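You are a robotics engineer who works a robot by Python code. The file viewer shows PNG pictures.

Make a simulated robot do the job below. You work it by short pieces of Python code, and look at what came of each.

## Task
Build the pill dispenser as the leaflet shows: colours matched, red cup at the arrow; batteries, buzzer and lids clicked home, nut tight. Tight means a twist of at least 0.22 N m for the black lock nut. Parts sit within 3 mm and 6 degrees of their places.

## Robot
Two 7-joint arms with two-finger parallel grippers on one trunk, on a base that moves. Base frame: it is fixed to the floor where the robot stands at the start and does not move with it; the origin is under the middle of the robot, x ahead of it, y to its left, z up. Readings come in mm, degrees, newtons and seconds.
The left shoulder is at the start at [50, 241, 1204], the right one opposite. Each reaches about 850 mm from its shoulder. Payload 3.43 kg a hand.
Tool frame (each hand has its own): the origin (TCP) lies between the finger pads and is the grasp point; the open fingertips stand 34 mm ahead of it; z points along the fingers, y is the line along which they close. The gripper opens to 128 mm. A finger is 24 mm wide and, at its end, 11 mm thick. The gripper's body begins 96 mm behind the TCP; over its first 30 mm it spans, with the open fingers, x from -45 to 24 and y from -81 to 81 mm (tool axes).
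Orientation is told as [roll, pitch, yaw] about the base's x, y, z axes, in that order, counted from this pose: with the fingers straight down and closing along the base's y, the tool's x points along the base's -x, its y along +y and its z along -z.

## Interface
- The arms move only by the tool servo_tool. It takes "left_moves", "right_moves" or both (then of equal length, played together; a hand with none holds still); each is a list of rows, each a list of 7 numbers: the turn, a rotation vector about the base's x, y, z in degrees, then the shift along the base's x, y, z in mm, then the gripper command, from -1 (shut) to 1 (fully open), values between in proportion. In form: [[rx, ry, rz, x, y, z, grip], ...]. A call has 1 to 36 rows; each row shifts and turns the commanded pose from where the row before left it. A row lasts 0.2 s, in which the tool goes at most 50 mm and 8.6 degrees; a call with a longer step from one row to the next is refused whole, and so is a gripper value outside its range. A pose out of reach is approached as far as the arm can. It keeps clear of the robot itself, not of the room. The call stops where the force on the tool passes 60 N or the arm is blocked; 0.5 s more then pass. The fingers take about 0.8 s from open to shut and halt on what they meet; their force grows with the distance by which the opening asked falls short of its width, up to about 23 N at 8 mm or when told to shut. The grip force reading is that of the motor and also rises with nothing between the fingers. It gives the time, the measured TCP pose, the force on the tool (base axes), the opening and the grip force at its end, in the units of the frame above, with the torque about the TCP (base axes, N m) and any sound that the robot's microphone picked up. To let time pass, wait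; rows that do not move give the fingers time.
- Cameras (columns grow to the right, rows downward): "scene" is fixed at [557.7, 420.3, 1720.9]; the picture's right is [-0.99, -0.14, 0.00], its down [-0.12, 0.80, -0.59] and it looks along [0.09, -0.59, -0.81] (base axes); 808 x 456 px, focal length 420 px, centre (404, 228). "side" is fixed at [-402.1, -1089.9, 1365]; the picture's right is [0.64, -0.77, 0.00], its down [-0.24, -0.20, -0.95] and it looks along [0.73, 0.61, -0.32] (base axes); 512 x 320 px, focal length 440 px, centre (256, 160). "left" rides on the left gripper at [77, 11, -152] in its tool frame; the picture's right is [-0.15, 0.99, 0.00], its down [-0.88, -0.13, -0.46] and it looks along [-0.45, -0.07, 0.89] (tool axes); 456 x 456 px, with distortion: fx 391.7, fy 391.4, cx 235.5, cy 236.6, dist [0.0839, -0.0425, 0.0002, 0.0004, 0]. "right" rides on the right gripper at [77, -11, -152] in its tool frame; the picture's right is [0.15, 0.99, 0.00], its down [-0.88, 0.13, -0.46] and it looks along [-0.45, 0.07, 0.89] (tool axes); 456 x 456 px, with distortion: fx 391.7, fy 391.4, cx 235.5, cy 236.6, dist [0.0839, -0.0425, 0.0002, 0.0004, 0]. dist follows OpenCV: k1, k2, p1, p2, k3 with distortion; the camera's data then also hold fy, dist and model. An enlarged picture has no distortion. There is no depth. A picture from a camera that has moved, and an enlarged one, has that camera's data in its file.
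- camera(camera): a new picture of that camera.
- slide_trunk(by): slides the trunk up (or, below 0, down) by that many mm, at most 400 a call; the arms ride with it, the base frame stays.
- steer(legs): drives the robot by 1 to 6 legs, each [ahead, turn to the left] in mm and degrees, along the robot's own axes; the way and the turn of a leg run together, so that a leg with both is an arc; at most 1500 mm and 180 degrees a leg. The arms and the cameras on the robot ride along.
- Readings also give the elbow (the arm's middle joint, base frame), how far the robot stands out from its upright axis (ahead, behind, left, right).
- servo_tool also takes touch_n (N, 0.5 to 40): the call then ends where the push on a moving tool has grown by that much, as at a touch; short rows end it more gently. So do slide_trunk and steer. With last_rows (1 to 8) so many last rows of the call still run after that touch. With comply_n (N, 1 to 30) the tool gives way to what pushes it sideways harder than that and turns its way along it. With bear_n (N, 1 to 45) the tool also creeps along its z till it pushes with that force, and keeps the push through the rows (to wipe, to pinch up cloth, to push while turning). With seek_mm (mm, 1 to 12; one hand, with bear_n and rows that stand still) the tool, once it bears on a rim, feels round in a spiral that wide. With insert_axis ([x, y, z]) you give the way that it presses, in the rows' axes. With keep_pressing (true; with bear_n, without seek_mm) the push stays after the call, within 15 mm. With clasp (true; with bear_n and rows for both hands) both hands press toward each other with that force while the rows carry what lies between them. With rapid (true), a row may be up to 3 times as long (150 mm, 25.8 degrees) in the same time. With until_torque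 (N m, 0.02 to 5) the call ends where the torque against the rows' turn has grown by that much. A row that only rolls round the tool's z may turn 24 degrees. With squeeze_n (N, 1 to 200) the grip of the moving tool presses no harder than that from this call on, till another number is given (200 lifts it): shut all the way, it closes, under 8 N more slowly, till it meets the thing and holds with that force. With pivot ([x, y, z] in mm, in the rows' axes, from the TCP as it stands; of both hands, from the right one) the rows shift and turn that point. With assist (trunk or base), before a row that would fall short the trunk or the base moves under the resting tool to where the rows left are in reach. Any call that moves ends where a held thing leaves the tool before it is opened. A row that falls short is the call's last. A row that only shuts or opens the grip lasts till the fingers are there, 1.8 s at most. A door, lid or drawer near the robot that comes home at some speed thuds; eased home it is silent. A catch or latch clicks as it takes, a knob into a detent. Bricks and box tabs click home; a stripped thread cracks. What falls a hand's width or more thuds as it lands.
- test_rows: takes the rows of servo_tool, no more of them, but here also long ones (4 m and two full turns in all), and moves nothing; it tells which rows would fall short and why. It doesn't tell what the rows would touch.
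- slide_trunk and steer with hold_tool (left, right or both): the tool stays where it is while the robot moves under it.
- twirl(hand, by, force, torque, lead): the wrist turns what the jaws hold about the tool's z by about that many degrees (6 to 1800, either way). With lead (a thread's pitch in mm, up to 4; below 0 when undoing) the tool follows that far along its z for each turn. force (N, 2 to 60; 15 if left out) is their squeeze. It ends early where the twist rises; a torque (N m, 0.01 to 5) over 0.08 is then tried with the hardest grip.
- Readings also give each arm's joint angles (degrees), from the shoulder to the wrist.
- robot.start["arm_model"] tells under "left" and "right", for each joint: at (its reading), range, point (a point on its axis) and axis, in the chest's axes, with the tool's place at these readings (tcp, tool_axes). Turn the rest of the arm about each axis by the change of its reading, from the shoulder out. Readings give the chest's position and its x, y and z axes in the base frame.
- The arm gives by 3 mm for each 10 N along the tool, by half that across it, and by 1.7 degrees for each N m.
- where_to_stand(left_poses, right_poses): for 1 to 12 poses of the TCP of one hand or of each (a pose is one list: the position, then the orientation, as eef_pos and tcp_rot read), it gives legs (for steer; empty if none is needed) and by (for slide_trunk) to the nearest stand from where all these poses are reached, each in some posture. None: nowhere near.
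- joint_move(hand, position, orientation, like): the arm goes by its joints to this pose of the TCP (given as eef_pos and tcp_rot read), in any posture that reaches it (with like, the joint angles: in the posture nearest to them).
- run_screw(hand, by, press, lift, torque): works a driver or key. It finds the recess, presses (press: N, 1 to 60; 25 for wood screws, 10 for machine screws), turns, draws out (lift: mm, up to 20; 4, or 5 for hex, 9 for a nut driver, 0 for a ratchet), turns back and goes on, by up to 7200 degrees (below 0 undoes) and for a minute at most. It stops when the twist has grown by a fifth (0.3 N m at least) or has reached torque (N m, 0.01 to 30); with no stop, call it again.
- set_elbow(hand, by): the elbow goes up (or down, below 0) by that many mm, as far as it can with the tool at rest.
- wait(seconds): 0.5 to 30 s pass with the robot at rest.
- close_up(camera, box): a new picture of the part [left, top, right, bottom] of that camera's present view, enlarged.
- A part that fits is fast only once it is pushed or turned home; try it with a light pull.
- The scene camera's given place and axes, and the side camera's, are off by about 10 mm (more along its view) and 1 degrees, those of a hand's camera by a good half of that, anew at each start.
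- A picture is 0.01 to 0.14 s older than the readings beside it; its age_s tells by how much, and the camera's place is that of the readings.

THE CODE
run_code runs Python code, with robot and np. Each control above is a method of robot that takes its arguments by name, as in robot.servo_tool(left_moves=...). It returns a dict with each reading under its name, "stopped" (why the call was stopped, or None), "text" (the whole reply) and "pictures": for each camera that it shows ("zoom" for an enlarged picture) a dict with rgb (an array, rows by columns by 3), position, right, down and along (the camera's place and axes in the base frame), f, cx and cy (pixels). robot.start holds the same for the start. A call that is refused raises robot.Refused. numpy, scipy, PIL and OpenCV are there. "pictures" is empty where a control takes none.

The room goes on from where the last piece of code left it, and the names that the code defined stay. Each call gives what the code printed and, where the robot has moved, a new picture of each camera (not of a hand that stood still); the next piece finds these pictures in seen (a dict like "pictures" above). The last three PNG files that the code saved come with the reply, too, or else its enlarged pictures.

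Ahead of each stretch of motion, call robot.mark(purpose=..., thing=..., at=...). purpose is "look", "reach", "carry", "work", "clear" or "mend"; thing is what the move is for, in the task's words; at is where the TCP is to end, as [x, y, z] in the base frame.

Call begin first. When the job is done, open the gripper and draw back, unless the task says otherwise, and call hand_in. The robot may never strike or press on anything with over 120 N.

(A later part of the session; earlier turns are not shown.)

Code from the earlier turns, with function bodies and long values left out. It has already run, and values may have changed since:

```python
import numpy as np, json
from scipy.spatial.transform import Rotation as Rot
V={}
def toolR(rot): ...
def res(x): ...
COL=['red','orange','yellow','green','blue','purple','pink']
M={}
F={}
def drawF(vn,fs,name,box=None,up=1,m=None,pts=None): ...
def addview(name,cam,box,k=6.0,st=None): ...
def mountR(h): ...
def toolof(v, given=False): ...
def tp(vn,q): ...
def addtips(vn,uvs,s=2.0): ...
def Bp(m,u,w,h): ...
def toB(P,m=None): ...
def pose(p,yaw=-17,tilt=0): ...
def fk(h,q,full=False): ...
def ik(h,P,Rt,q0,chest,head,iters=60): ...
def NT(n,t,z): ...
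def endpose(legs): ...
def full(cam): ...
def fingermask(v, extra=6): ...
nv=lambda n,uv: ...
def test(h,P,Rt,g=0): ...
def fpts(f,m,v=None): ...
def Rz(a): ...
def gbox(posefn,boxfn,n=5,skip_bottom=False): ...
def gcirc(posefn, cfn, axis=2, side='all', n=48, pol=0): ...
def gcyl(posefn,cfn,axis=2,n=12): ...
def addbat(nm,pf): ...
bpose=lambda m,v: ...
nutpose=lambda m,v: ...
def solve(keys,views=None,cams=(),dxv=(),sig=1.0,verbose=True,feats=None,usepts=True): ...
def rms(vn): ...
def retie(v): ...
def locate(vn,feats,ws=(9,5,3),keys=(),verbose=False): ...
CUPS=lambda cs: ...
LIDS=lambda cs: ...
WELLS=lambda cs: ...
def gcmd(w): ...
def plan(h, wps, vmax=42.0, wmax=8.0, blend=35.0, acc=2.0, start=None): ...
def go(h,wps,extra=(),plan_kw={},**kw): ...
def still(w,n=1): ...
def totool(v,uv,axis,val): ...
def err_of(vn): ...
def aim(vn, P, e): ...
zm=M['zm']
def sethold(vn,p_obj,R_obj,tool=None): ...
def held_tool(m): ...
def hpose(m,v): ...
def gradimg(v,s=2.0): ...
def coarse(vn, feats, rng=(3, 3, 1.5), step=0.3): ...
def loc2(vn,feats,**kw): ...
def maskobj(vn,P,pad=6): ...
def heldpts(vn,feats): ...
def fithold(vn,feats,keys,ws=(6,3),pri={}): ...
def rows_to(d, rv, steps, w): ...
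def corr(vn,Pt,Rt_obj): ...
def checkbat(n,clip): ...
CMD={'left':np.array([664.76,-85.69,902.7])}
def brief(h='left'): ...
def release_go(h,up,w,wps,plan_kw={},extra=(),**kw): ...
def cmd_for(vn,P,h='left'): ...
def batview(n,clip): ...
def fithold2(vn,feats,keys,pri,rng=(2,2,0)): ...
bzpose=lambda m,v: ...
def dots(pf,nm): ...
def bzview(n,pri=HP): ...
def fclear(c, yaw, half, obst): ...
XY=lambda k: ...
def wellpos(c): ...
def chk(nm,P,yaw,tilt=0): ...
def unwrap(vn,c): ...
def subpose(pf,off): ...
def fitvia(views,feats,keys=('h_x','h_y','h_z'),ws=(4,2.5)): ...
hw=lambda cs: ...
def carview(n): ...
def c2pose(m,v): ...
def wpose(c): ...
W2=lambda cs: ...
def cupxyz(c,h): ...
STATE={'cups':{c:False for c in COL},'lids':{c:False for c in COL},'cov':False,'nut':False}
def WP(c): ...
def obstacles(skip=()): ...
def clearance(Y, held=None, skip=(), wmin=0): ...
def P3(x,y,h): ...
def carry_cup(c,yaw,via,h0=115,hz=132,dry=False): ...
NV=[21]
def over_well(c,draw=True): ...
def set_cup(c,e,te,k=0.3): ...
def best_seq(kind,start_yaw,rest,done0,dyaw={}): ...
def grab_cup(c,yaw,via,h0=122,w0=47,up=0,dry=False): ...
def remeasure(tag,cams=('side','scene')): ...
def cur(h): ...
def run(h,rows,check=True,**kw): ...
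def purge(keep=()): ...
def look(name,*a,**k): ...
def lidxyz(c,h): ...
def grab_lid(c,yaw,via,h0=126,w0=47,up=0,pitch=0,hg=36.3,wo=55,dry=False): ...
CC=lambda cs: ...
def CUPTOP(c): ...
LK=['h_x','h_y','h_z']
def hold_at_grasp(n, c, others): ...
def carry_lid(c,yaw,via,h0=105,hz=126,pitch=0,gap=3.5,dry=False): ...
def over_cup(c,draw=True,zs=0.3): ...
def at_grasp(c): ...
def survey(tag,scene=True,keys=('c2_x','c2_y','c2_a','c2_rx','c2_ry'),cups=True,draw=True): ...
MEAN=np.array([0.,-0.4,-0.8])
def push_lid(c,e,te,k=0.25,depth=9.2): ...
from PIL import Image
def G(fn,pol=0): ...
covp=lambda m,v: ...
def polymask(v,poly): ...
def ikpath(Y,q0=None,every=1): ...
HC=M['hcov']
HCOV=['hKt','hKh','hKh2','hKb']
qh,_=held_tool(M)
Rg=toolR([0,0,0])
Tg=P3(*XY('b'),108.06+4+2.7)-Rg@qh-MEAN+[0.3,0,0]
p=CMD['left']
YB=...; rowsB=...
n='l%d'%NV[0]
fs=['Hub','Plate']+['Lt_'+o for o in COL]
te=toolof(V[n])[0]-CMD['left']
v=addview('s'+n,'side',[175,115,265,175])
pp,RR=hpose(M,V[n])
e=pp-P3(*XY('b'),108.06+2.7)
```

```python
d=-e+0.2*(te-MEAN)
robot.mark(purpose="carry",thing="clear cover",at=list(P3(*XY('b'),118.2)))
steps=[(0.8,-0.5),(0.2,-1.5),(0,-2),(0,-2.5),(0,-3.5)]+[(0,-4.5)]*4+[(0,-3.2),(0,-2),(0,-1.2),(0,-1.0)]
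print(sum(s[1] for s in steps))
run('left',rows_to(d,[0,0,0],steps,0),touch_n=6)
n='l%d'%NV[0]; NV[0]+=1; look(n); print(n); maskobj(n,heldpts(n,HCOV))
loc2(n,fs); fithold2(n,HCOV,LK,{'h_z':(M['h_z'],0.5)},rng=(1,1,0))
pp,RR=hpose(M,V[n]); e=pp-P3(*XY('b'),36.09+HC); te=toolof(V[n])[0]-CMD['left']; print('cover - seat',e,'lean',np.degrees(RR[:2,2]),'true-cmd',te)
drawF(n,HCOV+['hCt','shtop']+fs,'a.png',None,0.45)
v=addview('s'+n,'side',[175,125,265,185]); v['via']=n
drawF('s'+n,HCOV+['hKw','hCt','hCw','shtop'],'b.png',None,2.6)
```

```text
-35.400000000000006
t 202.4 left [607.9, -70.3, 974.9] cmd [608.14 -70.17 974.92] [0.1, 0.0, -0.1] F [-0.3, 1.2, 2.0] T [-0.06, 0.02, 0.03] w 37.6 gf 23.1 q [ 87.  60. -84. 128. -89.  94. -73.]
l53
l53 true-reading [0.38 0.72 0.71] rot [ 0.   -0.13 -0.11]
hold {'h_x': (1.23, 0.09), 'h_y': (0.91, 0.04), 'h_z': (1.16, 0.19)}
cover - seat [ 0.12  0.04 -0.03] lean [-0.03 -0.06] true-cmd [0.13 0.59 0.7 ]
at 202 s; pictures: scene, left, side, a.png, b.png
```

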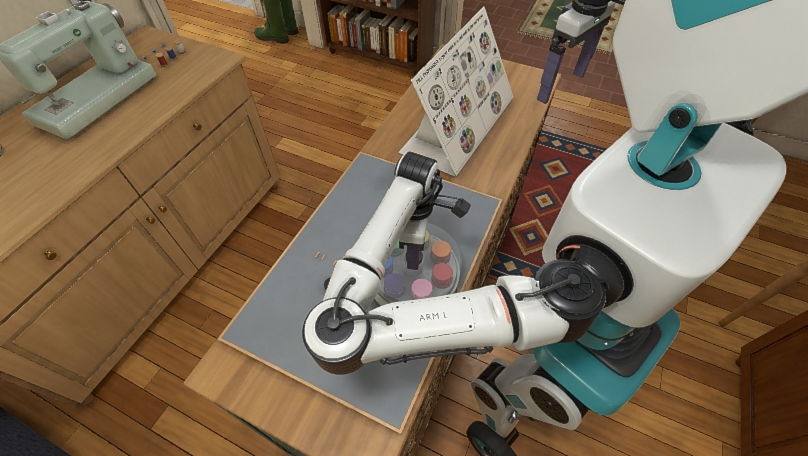

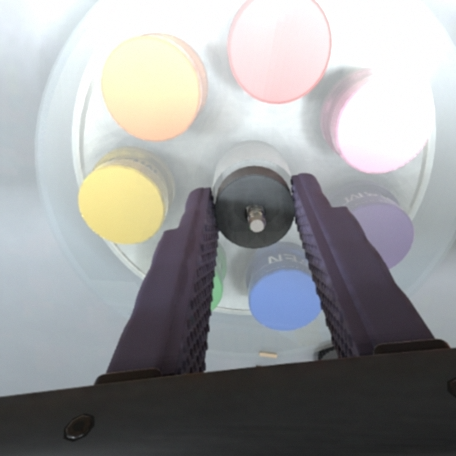

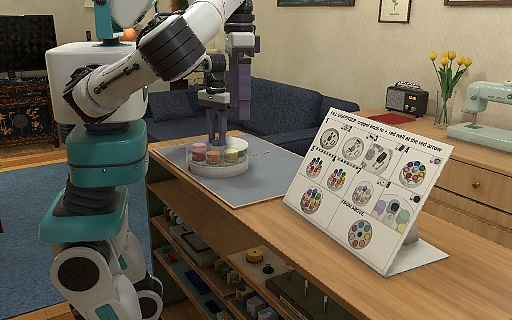

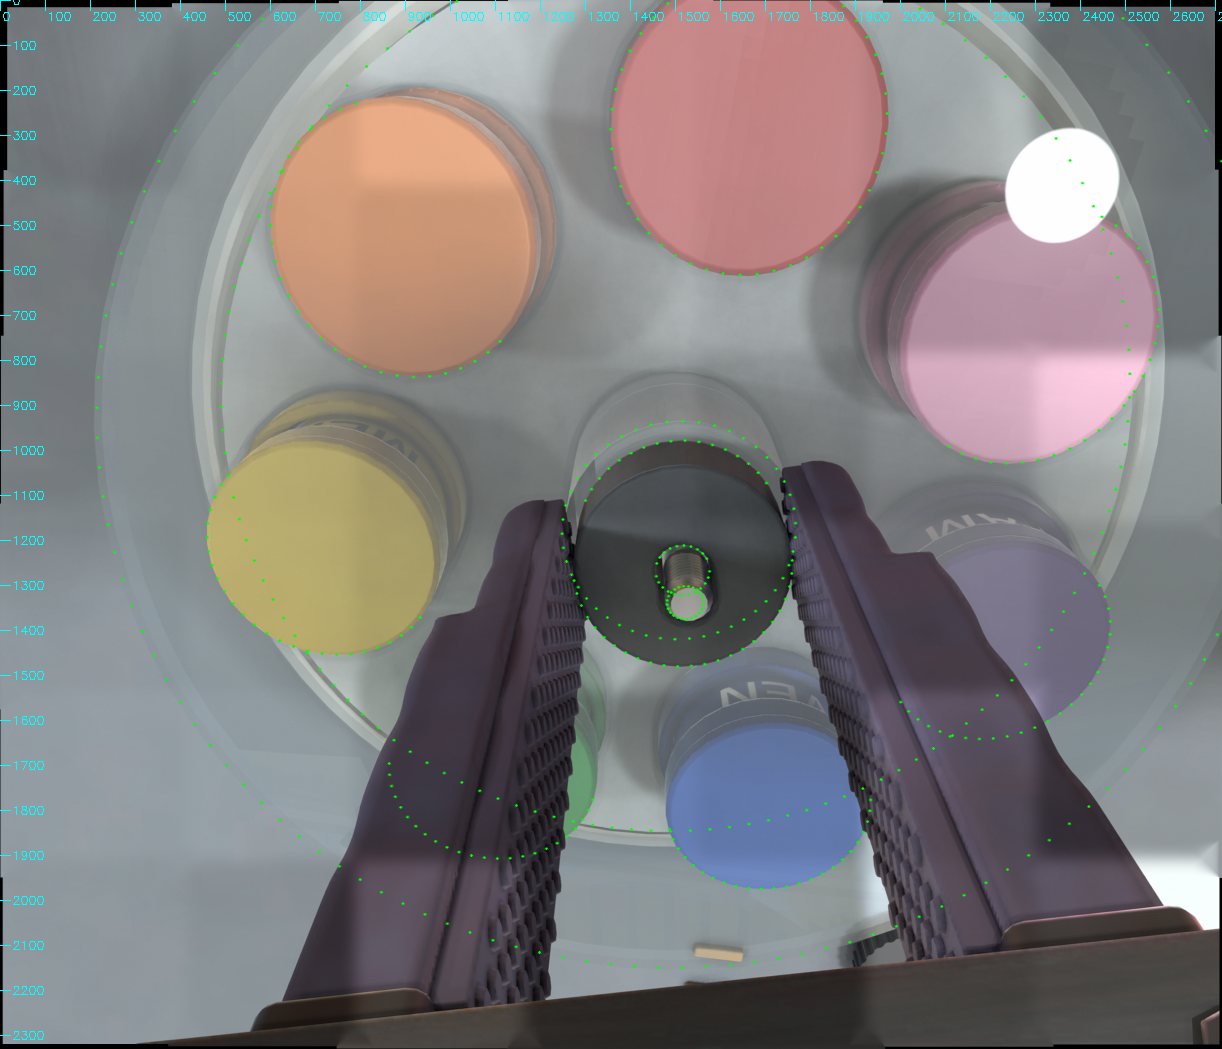

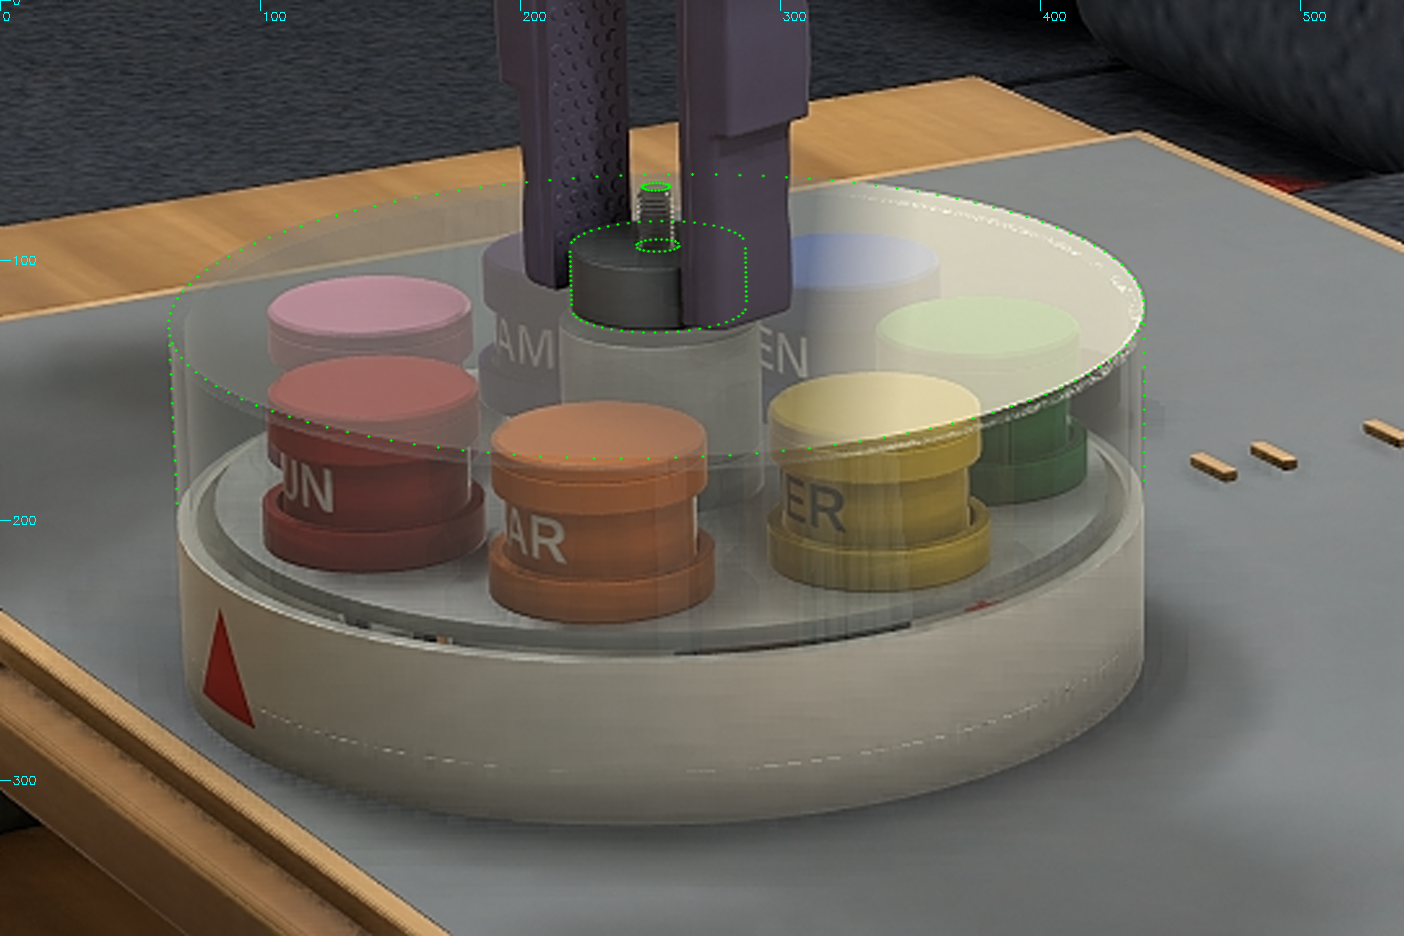

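```python
STATE['cov']=True
def obstacles(skip=()):
    o={'cover':(*XY('b'),106,81),'knob':(*XY('b'),19,95),'shaft':(*XY('b'),4,108),'nut':(*XY('nut'),17,13)}
    return {k:v for k,v in o.items() if k not in skip}
GN=P3(*XY('nut'),36.9); p,R0=cur('left')
rowsC,YC=plan('left',[(P3(p[0],p[1],150),[0,0,0],50),(P3(745,-32,142),[0,0,38],50),(GN+[0,0,62]-MEAN,[0,0,52],48),(GN+[0,0,4]-MEAN,[0,0,60],48)],start=(p,R0,50),blend=[14,40,24],vmax=42)
print(len(rowsC),clearance(YC))
assert clearance(YC)[0][1]>2.5
robot.mark(purpose="reach",thing="black lock nut",at=list(GN))
run('left',still(50)+rowsC+[[0,0,0,0,0,-2.8,gcmd(45)],[0,0,0,0,0,-1.2,gcmd(42)]]+still(0))
n='l%d'%NV[0]; NV[0]+=1; look(n); print(n)
drawF(n,['nuth','nutt','nutb','bo'],'a.png',None,0.45)
v=addview('s'+n,'side',[175,125,265,185]); drawF('s'+n,['shtop','bo'],'b.png',None,2.6)
v=addview('c'+n,'scene',[350,225,480,320]); drawF('c'+n,['shtop','bo'],'c.png',None,1.4)
```

```text
11 [('cover', 2.6), ('knob', 5.4), ('nut', 6.8), ('shaft', 19.9)]
t 207.2 left [794.3, -16.3, 893.5] cmd [794.45 -17.74 895.04] [-0.1, 0.1, 60.0] F [0.7, 0.3, -0.3] T [0.04, 0.04, 0.0] w 32.2 gf 23.9 q [ 79.  65. -87.  94. -95.  83. -52.]
l54
at 207 s; pictures: scene, left, side, a.png, b.png, c.png
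```

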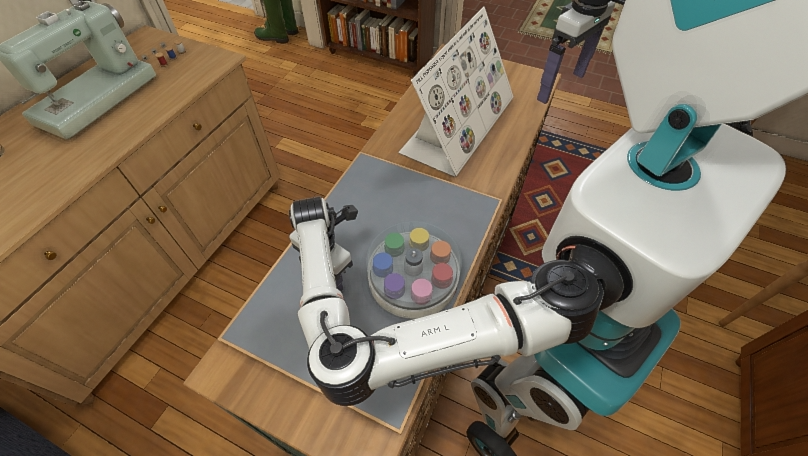

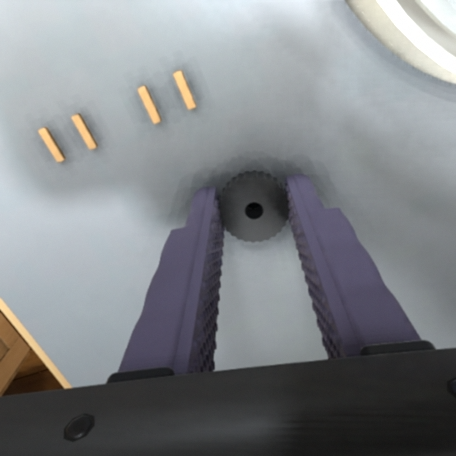

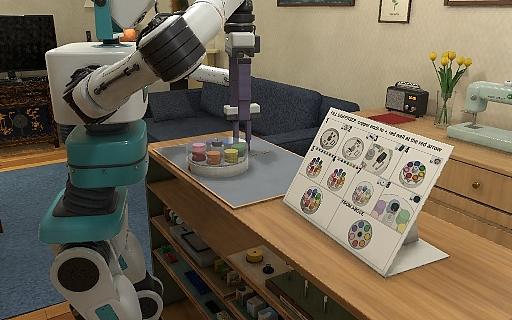

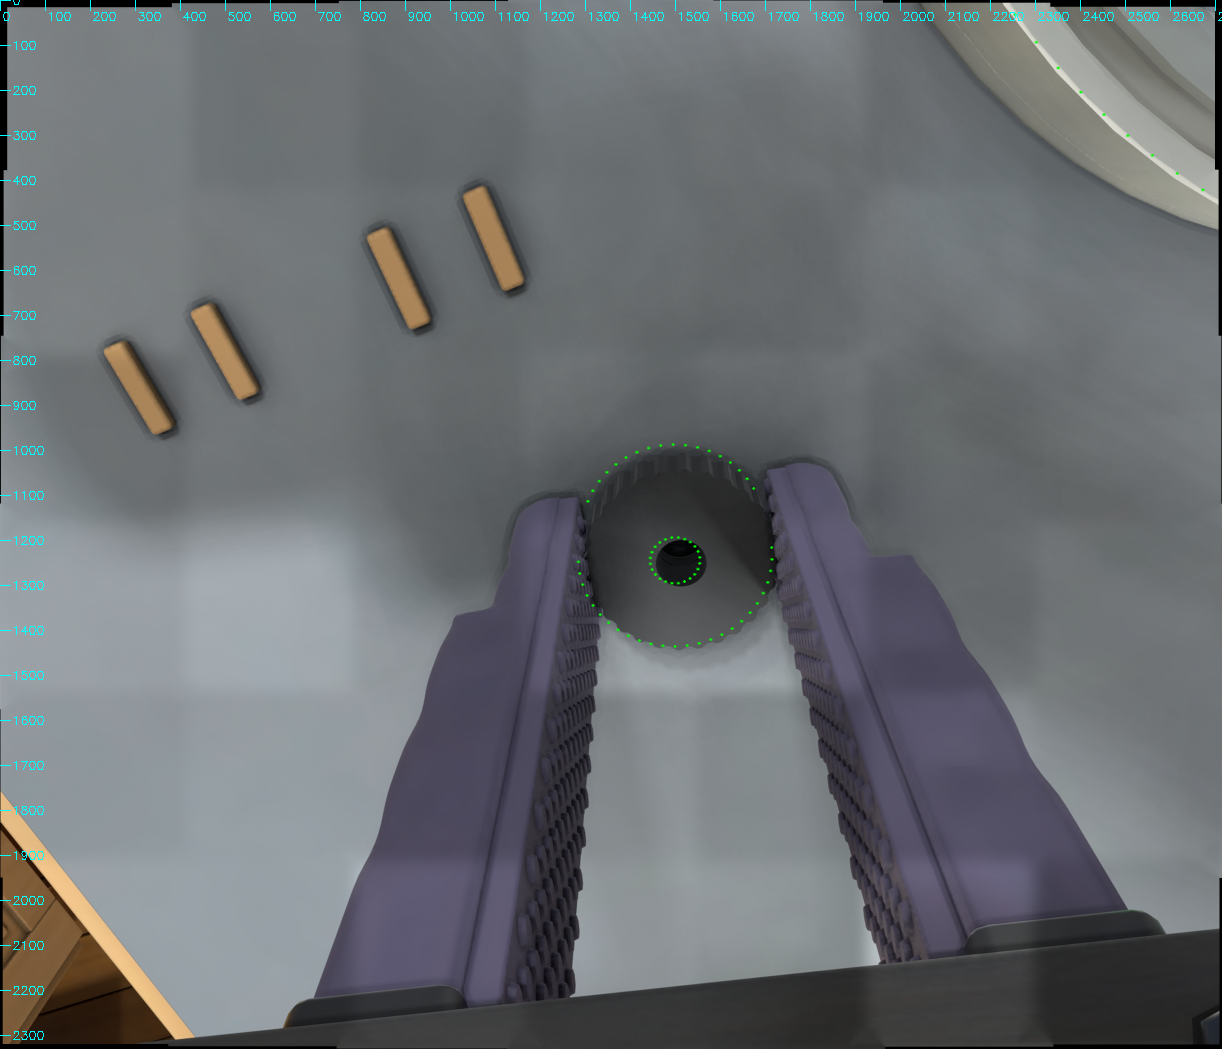

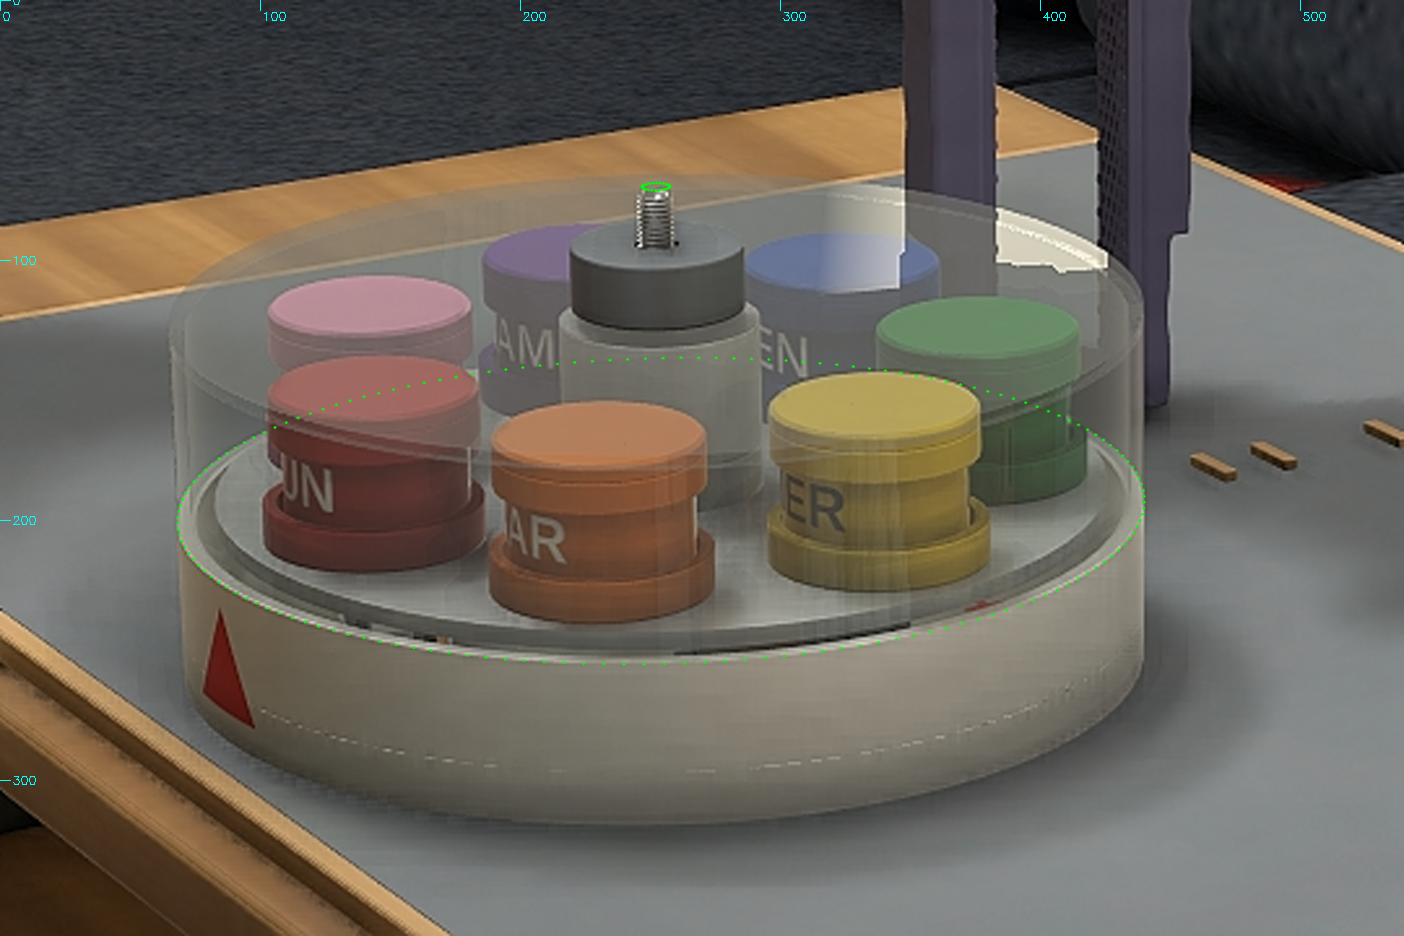

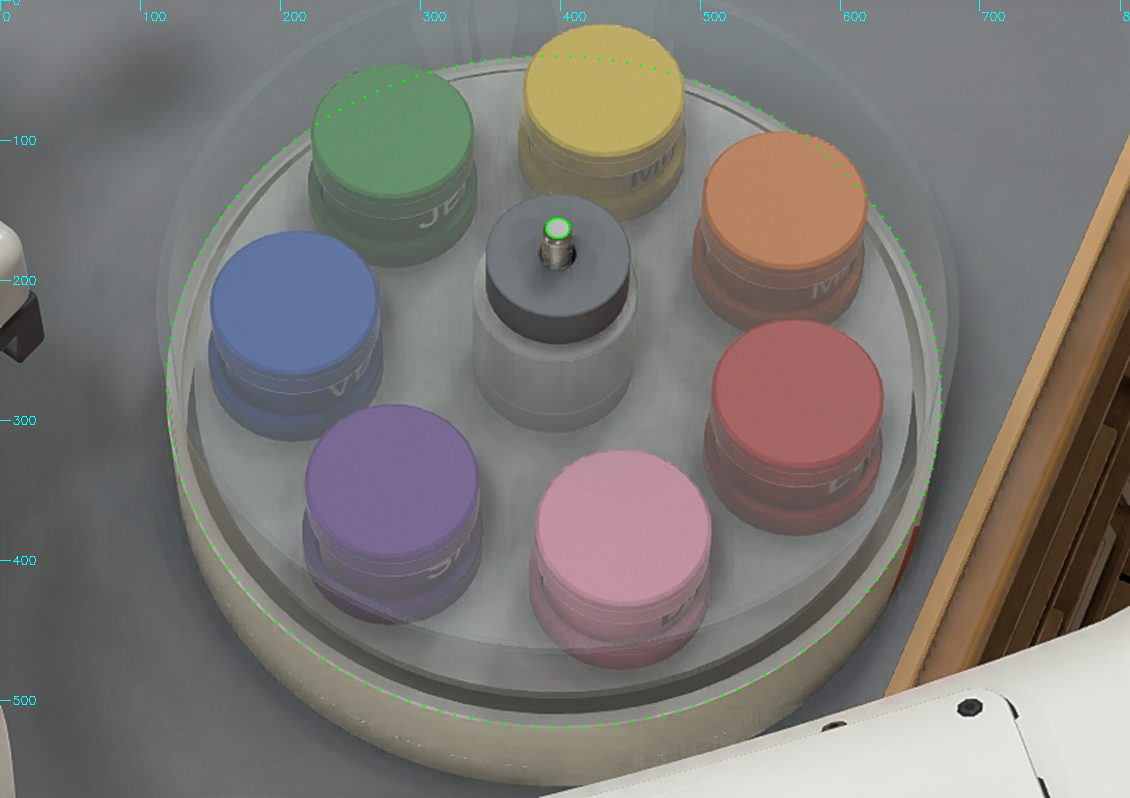

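```python
F['hNh']=gcirc(hpose,lambda m:(m['hn'],m['rnh']),n=32)
F['hNt']=gcirc(hpose,lambda m:(m['hn'],m['rn']),side='far',n=64)
F['hNb']=gcirc(hpose,lambda m:(0,m['rn']),side='near',n=64)
F['hNw']=gcyl(hpose,lambda m:(1,12,m['rn']))
F['hNhb']=gcirc(hpose,lambda m:(0,m['rnh']),n=32,side='far')
HNUT=['hNh','hNt','hNb']
sethold(n,P3(*XY('nut'),0),np.eye(3))
fithold2(n,['hNh','hNt'],LK,{'h_z':(0.3,0.5)},rng=(3,3,0))
print(held_tool(M)[0], 'cmd h',CMD['left'][2]-zm)
im=V[n]['rgb']; 
drawF(n,HNUT+['hNhb'],'b.png',[1200,920,1850,1520],1.8)
a=np.array(Image.open('b.png')).astype(float); Image.fromarray(np.clip(255*(a/255)**0.55,0,255).astype(np.uint8)).save('b.png')
```

```text
held at [ 1.47 -1.02 36.16]
hold {'h_x': (-0.73, 0.21), 'h_y': (0.91, 0.06), 'h_z': (0.1, 0.44)}
[ 0.74 -0.11 36.26] cmd h 37.69999999999993
at 207 s; pictures: b.png
```

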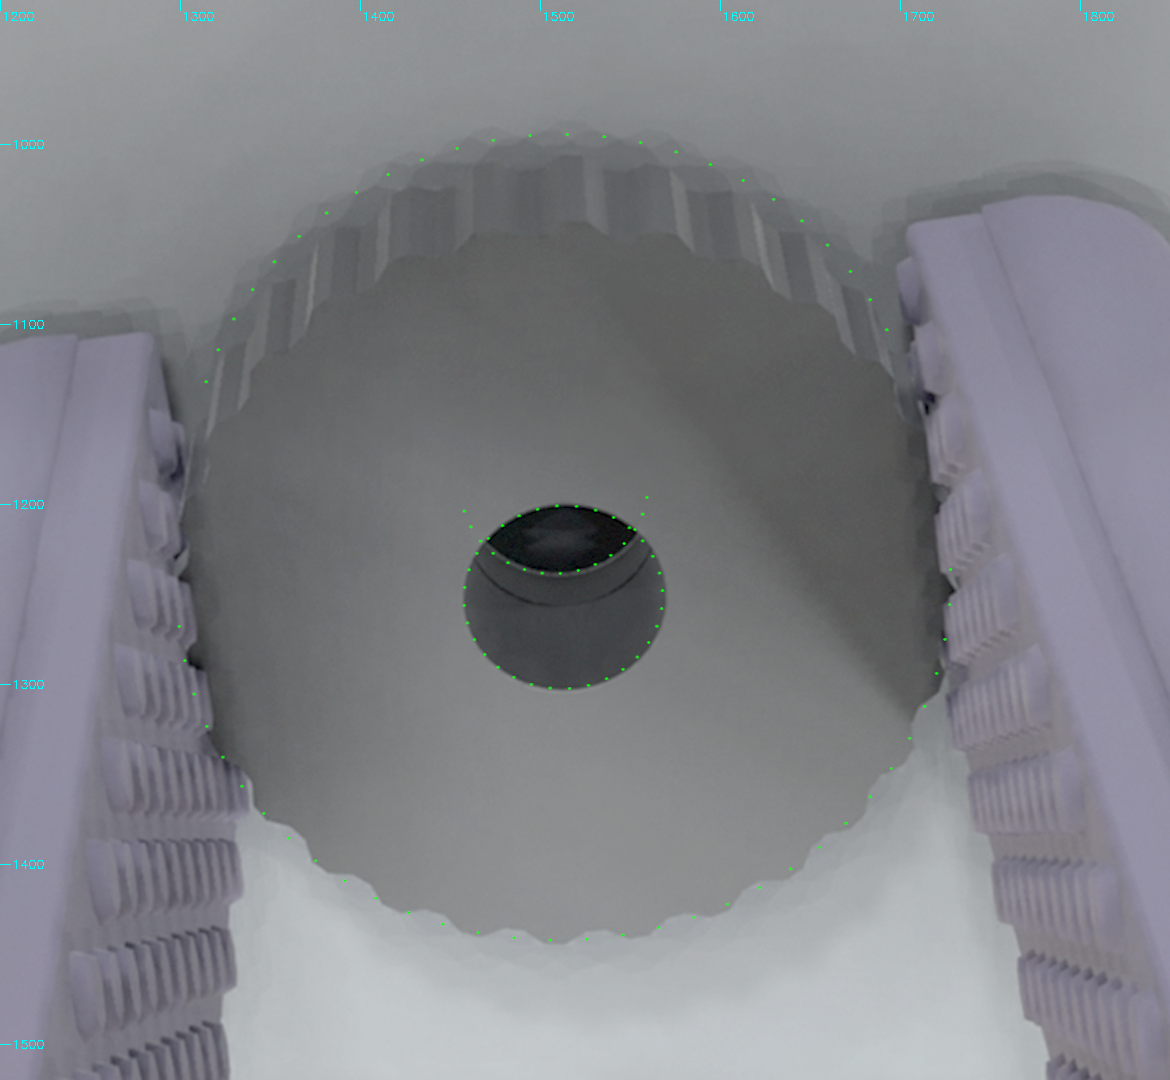

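```python
qh,_=held_tool(M); ywn=140; Rg=toolR([0,0,ywn]); Tg=P3(*XY('b'),108.06+3.5)-Rg@qh-MEAN+[0.3,-0.4,0]; print(Tg,Tg[2]-zm)
p=CMD['left']
rowsD,YD=plan('left',[(P3(p[0]-4,p[1]-1,140),[0,0,80],0),(P3(690,-47,164),[0,0,112],0),(P3(Tg[0],Tg[1],164),[0,0,ywn],0),(Tg+[0,0,2],None,0)],blend=[35,40,9],vmax=38,wmax=8.2)
cl=clearance(YD,(17,qh[2]),('nut',),32); print(len(rowsD),cl); assert cl[0][1]>3
print(robot.test_rows(left_moves=rowsD+[[0,0,0,0,0,-10,-1]]+[[0,0,-24,0,0,0,-1]]*9)['text'])
robot.mark(purpose="carry",thing="black lock nut",at=list(Tg-[0,0,6]))
run('left',rowsD+[[0,0,0,0,0,-2.,-1]])
fs=['Plate']+['Lt_'+o for o in COL]
kp=lambda m,v:(np.array([m['b_x']+m['k_x'],m['b_y']+m['k_y'],m['zm']+36.09]),np.eye(3)); M['k_x']=0.12; M['k_y']=0.04
F['Kt']=gcirc(kp,lambda m:(m['hk'],m['rk']),side='all'); F['Kb']=gcirc(kp,lambda m:(m['hcov'],m['rk']),side='near'); F['Kw']=gcyl(kp,lambda m:(m['hcov']+1,m['hk']-1,m['rk']))
def nut_look(draw=True,zs=0.4):
    n='l%d'%NV[0]; NV[0]+=1; look(n); maskobj(n,heldpts(n,HNUT))
    loc2(n,fs+['Kb']); fithold2(n,['hNh','hNt'],LK,{'h_z':(M['h_z'],zs)},rng=(1,1,0))
    pp,RR=hpose(M,V[n]); e=pp-P3(*XY('b'),108.06); te=toolof(V[n])[0]-CMD['left']; print(n,'nut - shaft top',e,'lean',np.degrees(RR[:2,2]),'true-cmd',te,'in hand',held_tool(M)[0])
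    v=addview('s'+n,'side',[195,130,240,160]); v['via']=n
    if draw:
        drawF(n,HNUT+fs+['Kb','shtop'],'a.png',None,0.45); drawF('s'+n,['hNh','hNt','hNw','shtop','Kt','Kb'],'b.png',None,2.4)
    return n,e,te
n,e,te=nut_look()
```

```text
[ 608.59  -69.16 1005.96] 148.6197287549802
13 [('shaft', 6.4), ('knob', 19.4), ('cover', 33.4)]
every row is in reach
t 210.3 left [608.6, -67.6, 1003.3] cmd [ 608.59  -69.16 1005.96] [-0.1, 0.0, 139.8] F [0.4, 0.5, 0.5] T [-0.02, 0.01, 0.01] w 32.2 gf 22.9 q [ 88.  60. -80. 127. -86.  97.  67.]
l55 true-reading [ 0.45 -0.54  1.83] rot [-0.01  0.01 -0.1 ]
hold {'h_x': (-0.61, 0.19), 'h_y': (1.09, 0.1), 'h_z': (0.04, 0.36)}
l55 nut - shaft top [0.76 0.85 3.53] lean [ 0.04 -0.07] true-cmd [ 0.46  1.02 -0.83] in hand [ 0.86  0.07 36.2 ]
at 210 s; pictures: scene, left, side, a.png, b.png
```

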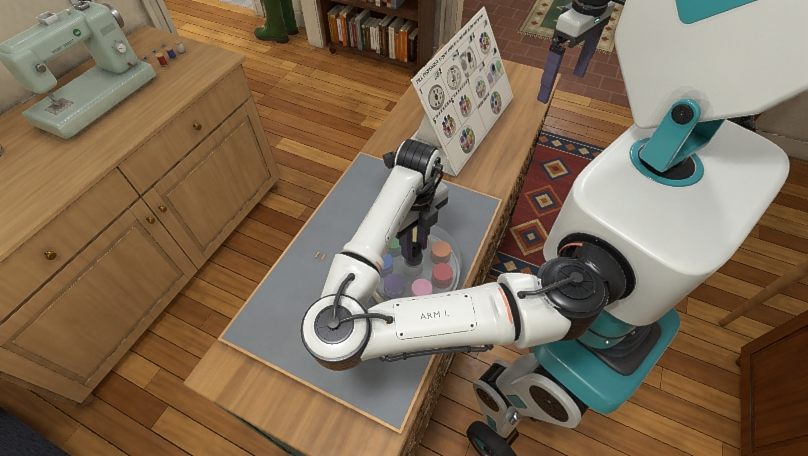

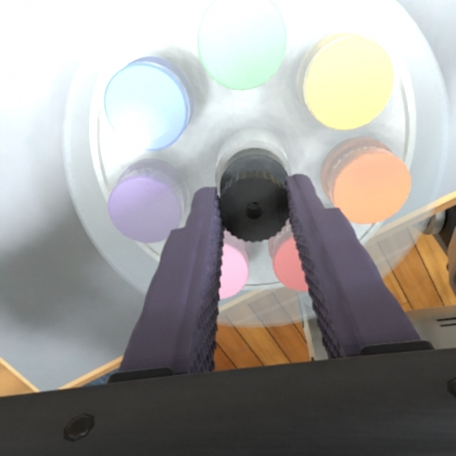

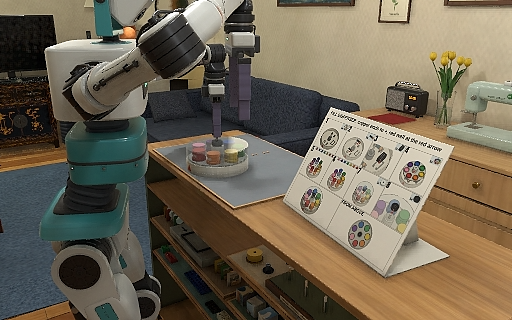

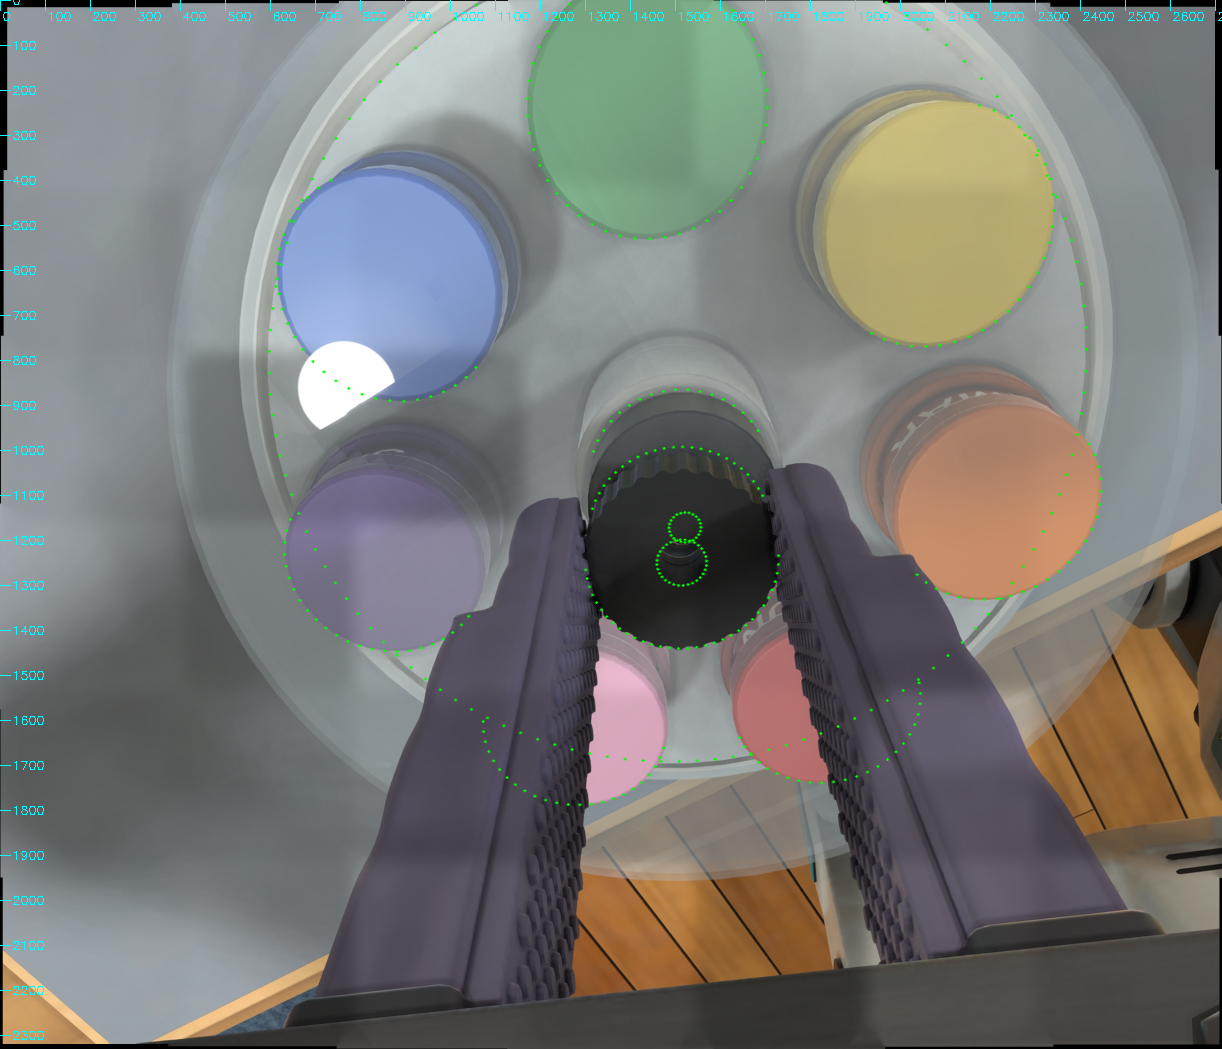

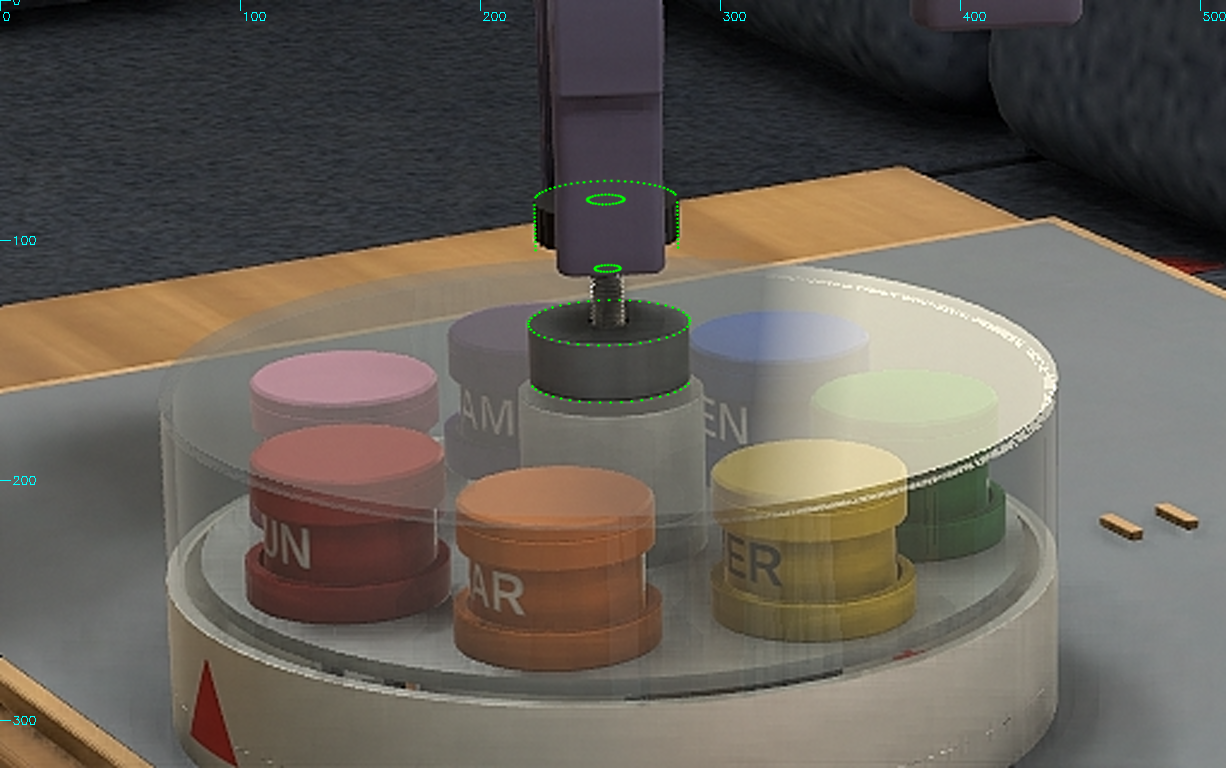

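```python
d=-e+0.1*(te-MEAN)
robot.mark(purpose="carry",thing="black lock nut",at=list(P3(*XY('b'),141)))
steps=[(0.8,-0.5),(0.2,-1.2)]+[(0,-1.25)]*12
run('left',rows_to(d,[0,0,0],steps,0),touch_n=3)
n,e,te=nut_look()
```

```text
t 213.3 left [608.4, -68.9, 993.3] cmd [607.87 -69.86 993.3 ] [-0.1, 0.0, 139.7] F [0.0, 0.6, -0.3] T [0.08, -0.02, 0.01] w 31.6 gf 22.9 q [ 87.  59. -81. 128. -88.  96.  67.]
  >> stopped in row 13 (left hand): the force on the tool changed by as much as was asked; the commanded pose now lies on the row's line, as far along as the tool got
l56 true-reading [-0.05  0.32 -0.49] rot [ 0.07 -0.06 -0.05]
hold {'h_x': (-0.47, 0.18), 'h_y': (0.93, 0.07), 'h_z': (-0.09, 0.36)}
l56 nut - shaft top [ 0.32  0.48 -8.66] lean [-0.03 -0.15] true-cmd [ 0.48  1.28 -0.49] in hand [ 1.   -0.09 36.07]
at 213 s; pictures: scene, left, side, a.png, b.png
```

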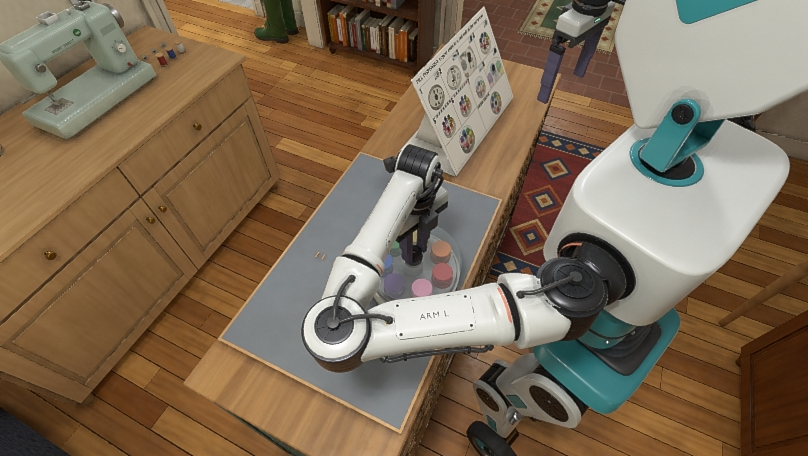

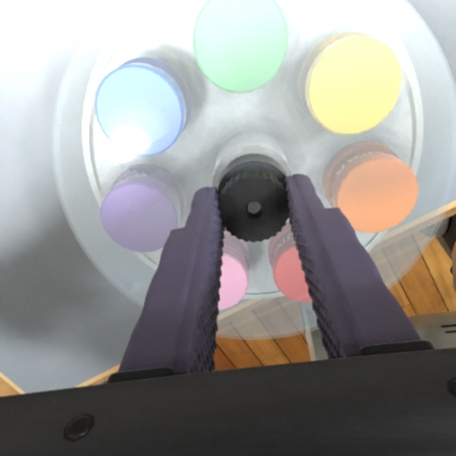

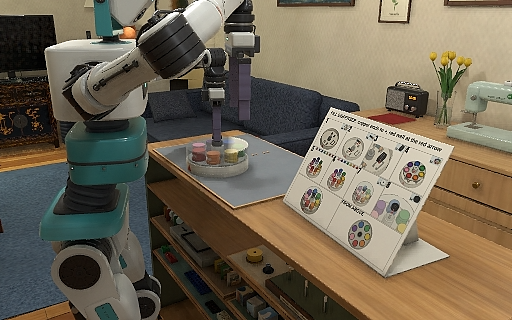

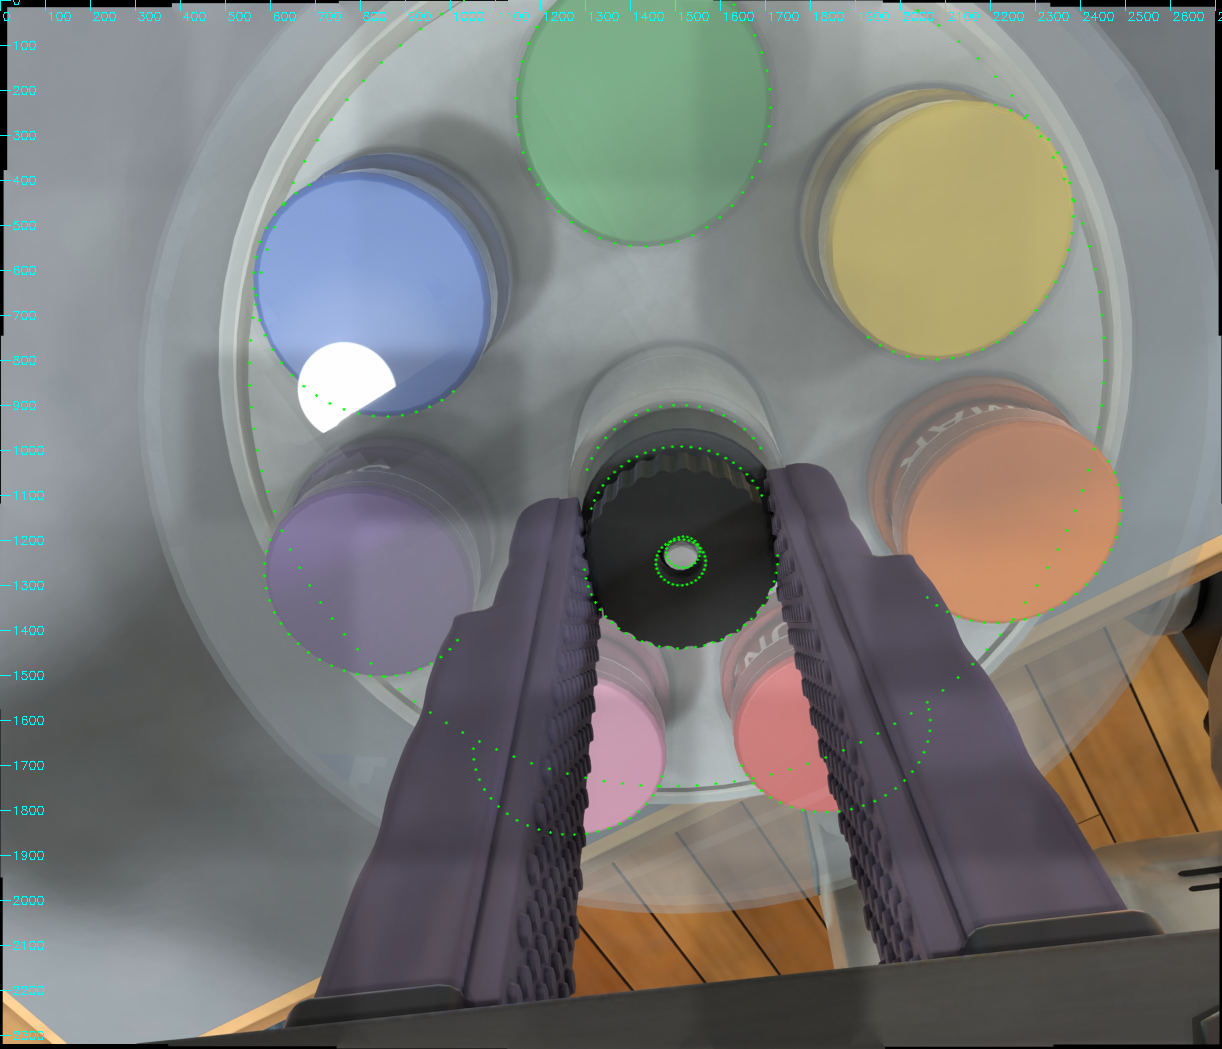

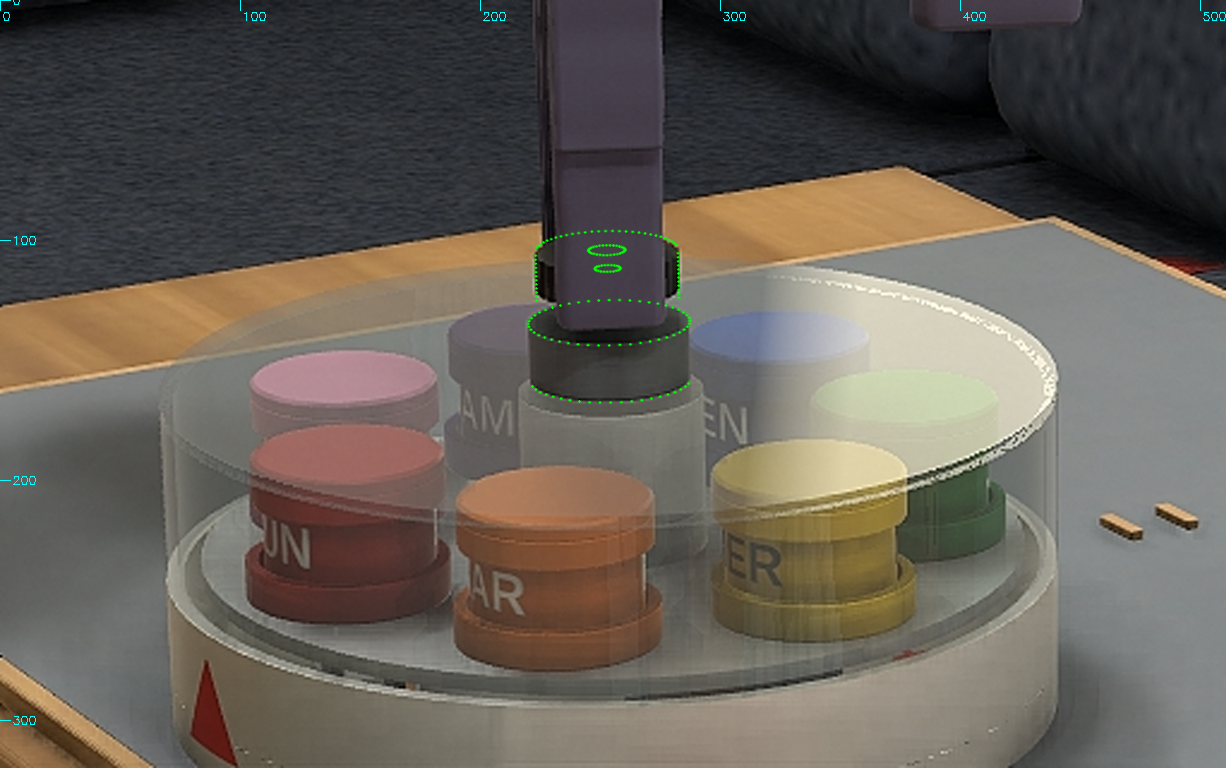

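```python
Rk=cur('left')[1]; print(np.round(Rk,4)); qxy=held_tool(M)[0]*[1,1,0]
rows=[[0,0,0,-0.15,-0.25,-0.7,-1]]
for a in [8,16]+[23.5]*7+[16,8]:
    rv=Rk[:,2]*a; Rn=Rot.from_rotvec(rv,degrees=True).as_matrix()@Rk; dd=-(Rn-Rk)@qxy+[0,0,-1.25*a/360]; Rk=Rn
    rows.append([*map(float,rv),*map(float,dd),-1])
robot.mark(purpose="work",thing="black lock nut",at=list(P3(*XY('b'),134.5)))
try:
    run('left',rows,until_torque=0.15)
    n,e,te=nut_look()
except robot.Refused as ex: print('refused',ex)
```

```text
[[ 0.77 -0.64  0.  ]
 [-0.64 -0.77 -0.  ]
 [ 0.   -0.   -1.  ]]
t 216.1 left [609.9, -69.7, 991.2] cmd [608.94 -71.62 991.86] [0.0, 0.1, -72.4] F [2.6, 3.6, 3.4] T [0.02, 0.04, 0.0] w 31.6 gf 23.2 q [  85.   59.  -80.  127.  -88.   96. -146.]
l57 true-reading [-0.52  0.02  0.81] rot [-0.12 -0.07 -0.12]
hold {'h_x': (-0.76, 0.18), 'h_y': (0.93, 0.07), 'h_z': (-0.12, 0.35)}
l57 nut - shaft top [ 0.18  0.51 -9.43] lean [-0.12  0.08] true-cmd [0.44 1.94 0.15] in hand [ 0.71 -0.08 36.04]
at 216 s; pictures: scene, left, side, a.png, b.png
```

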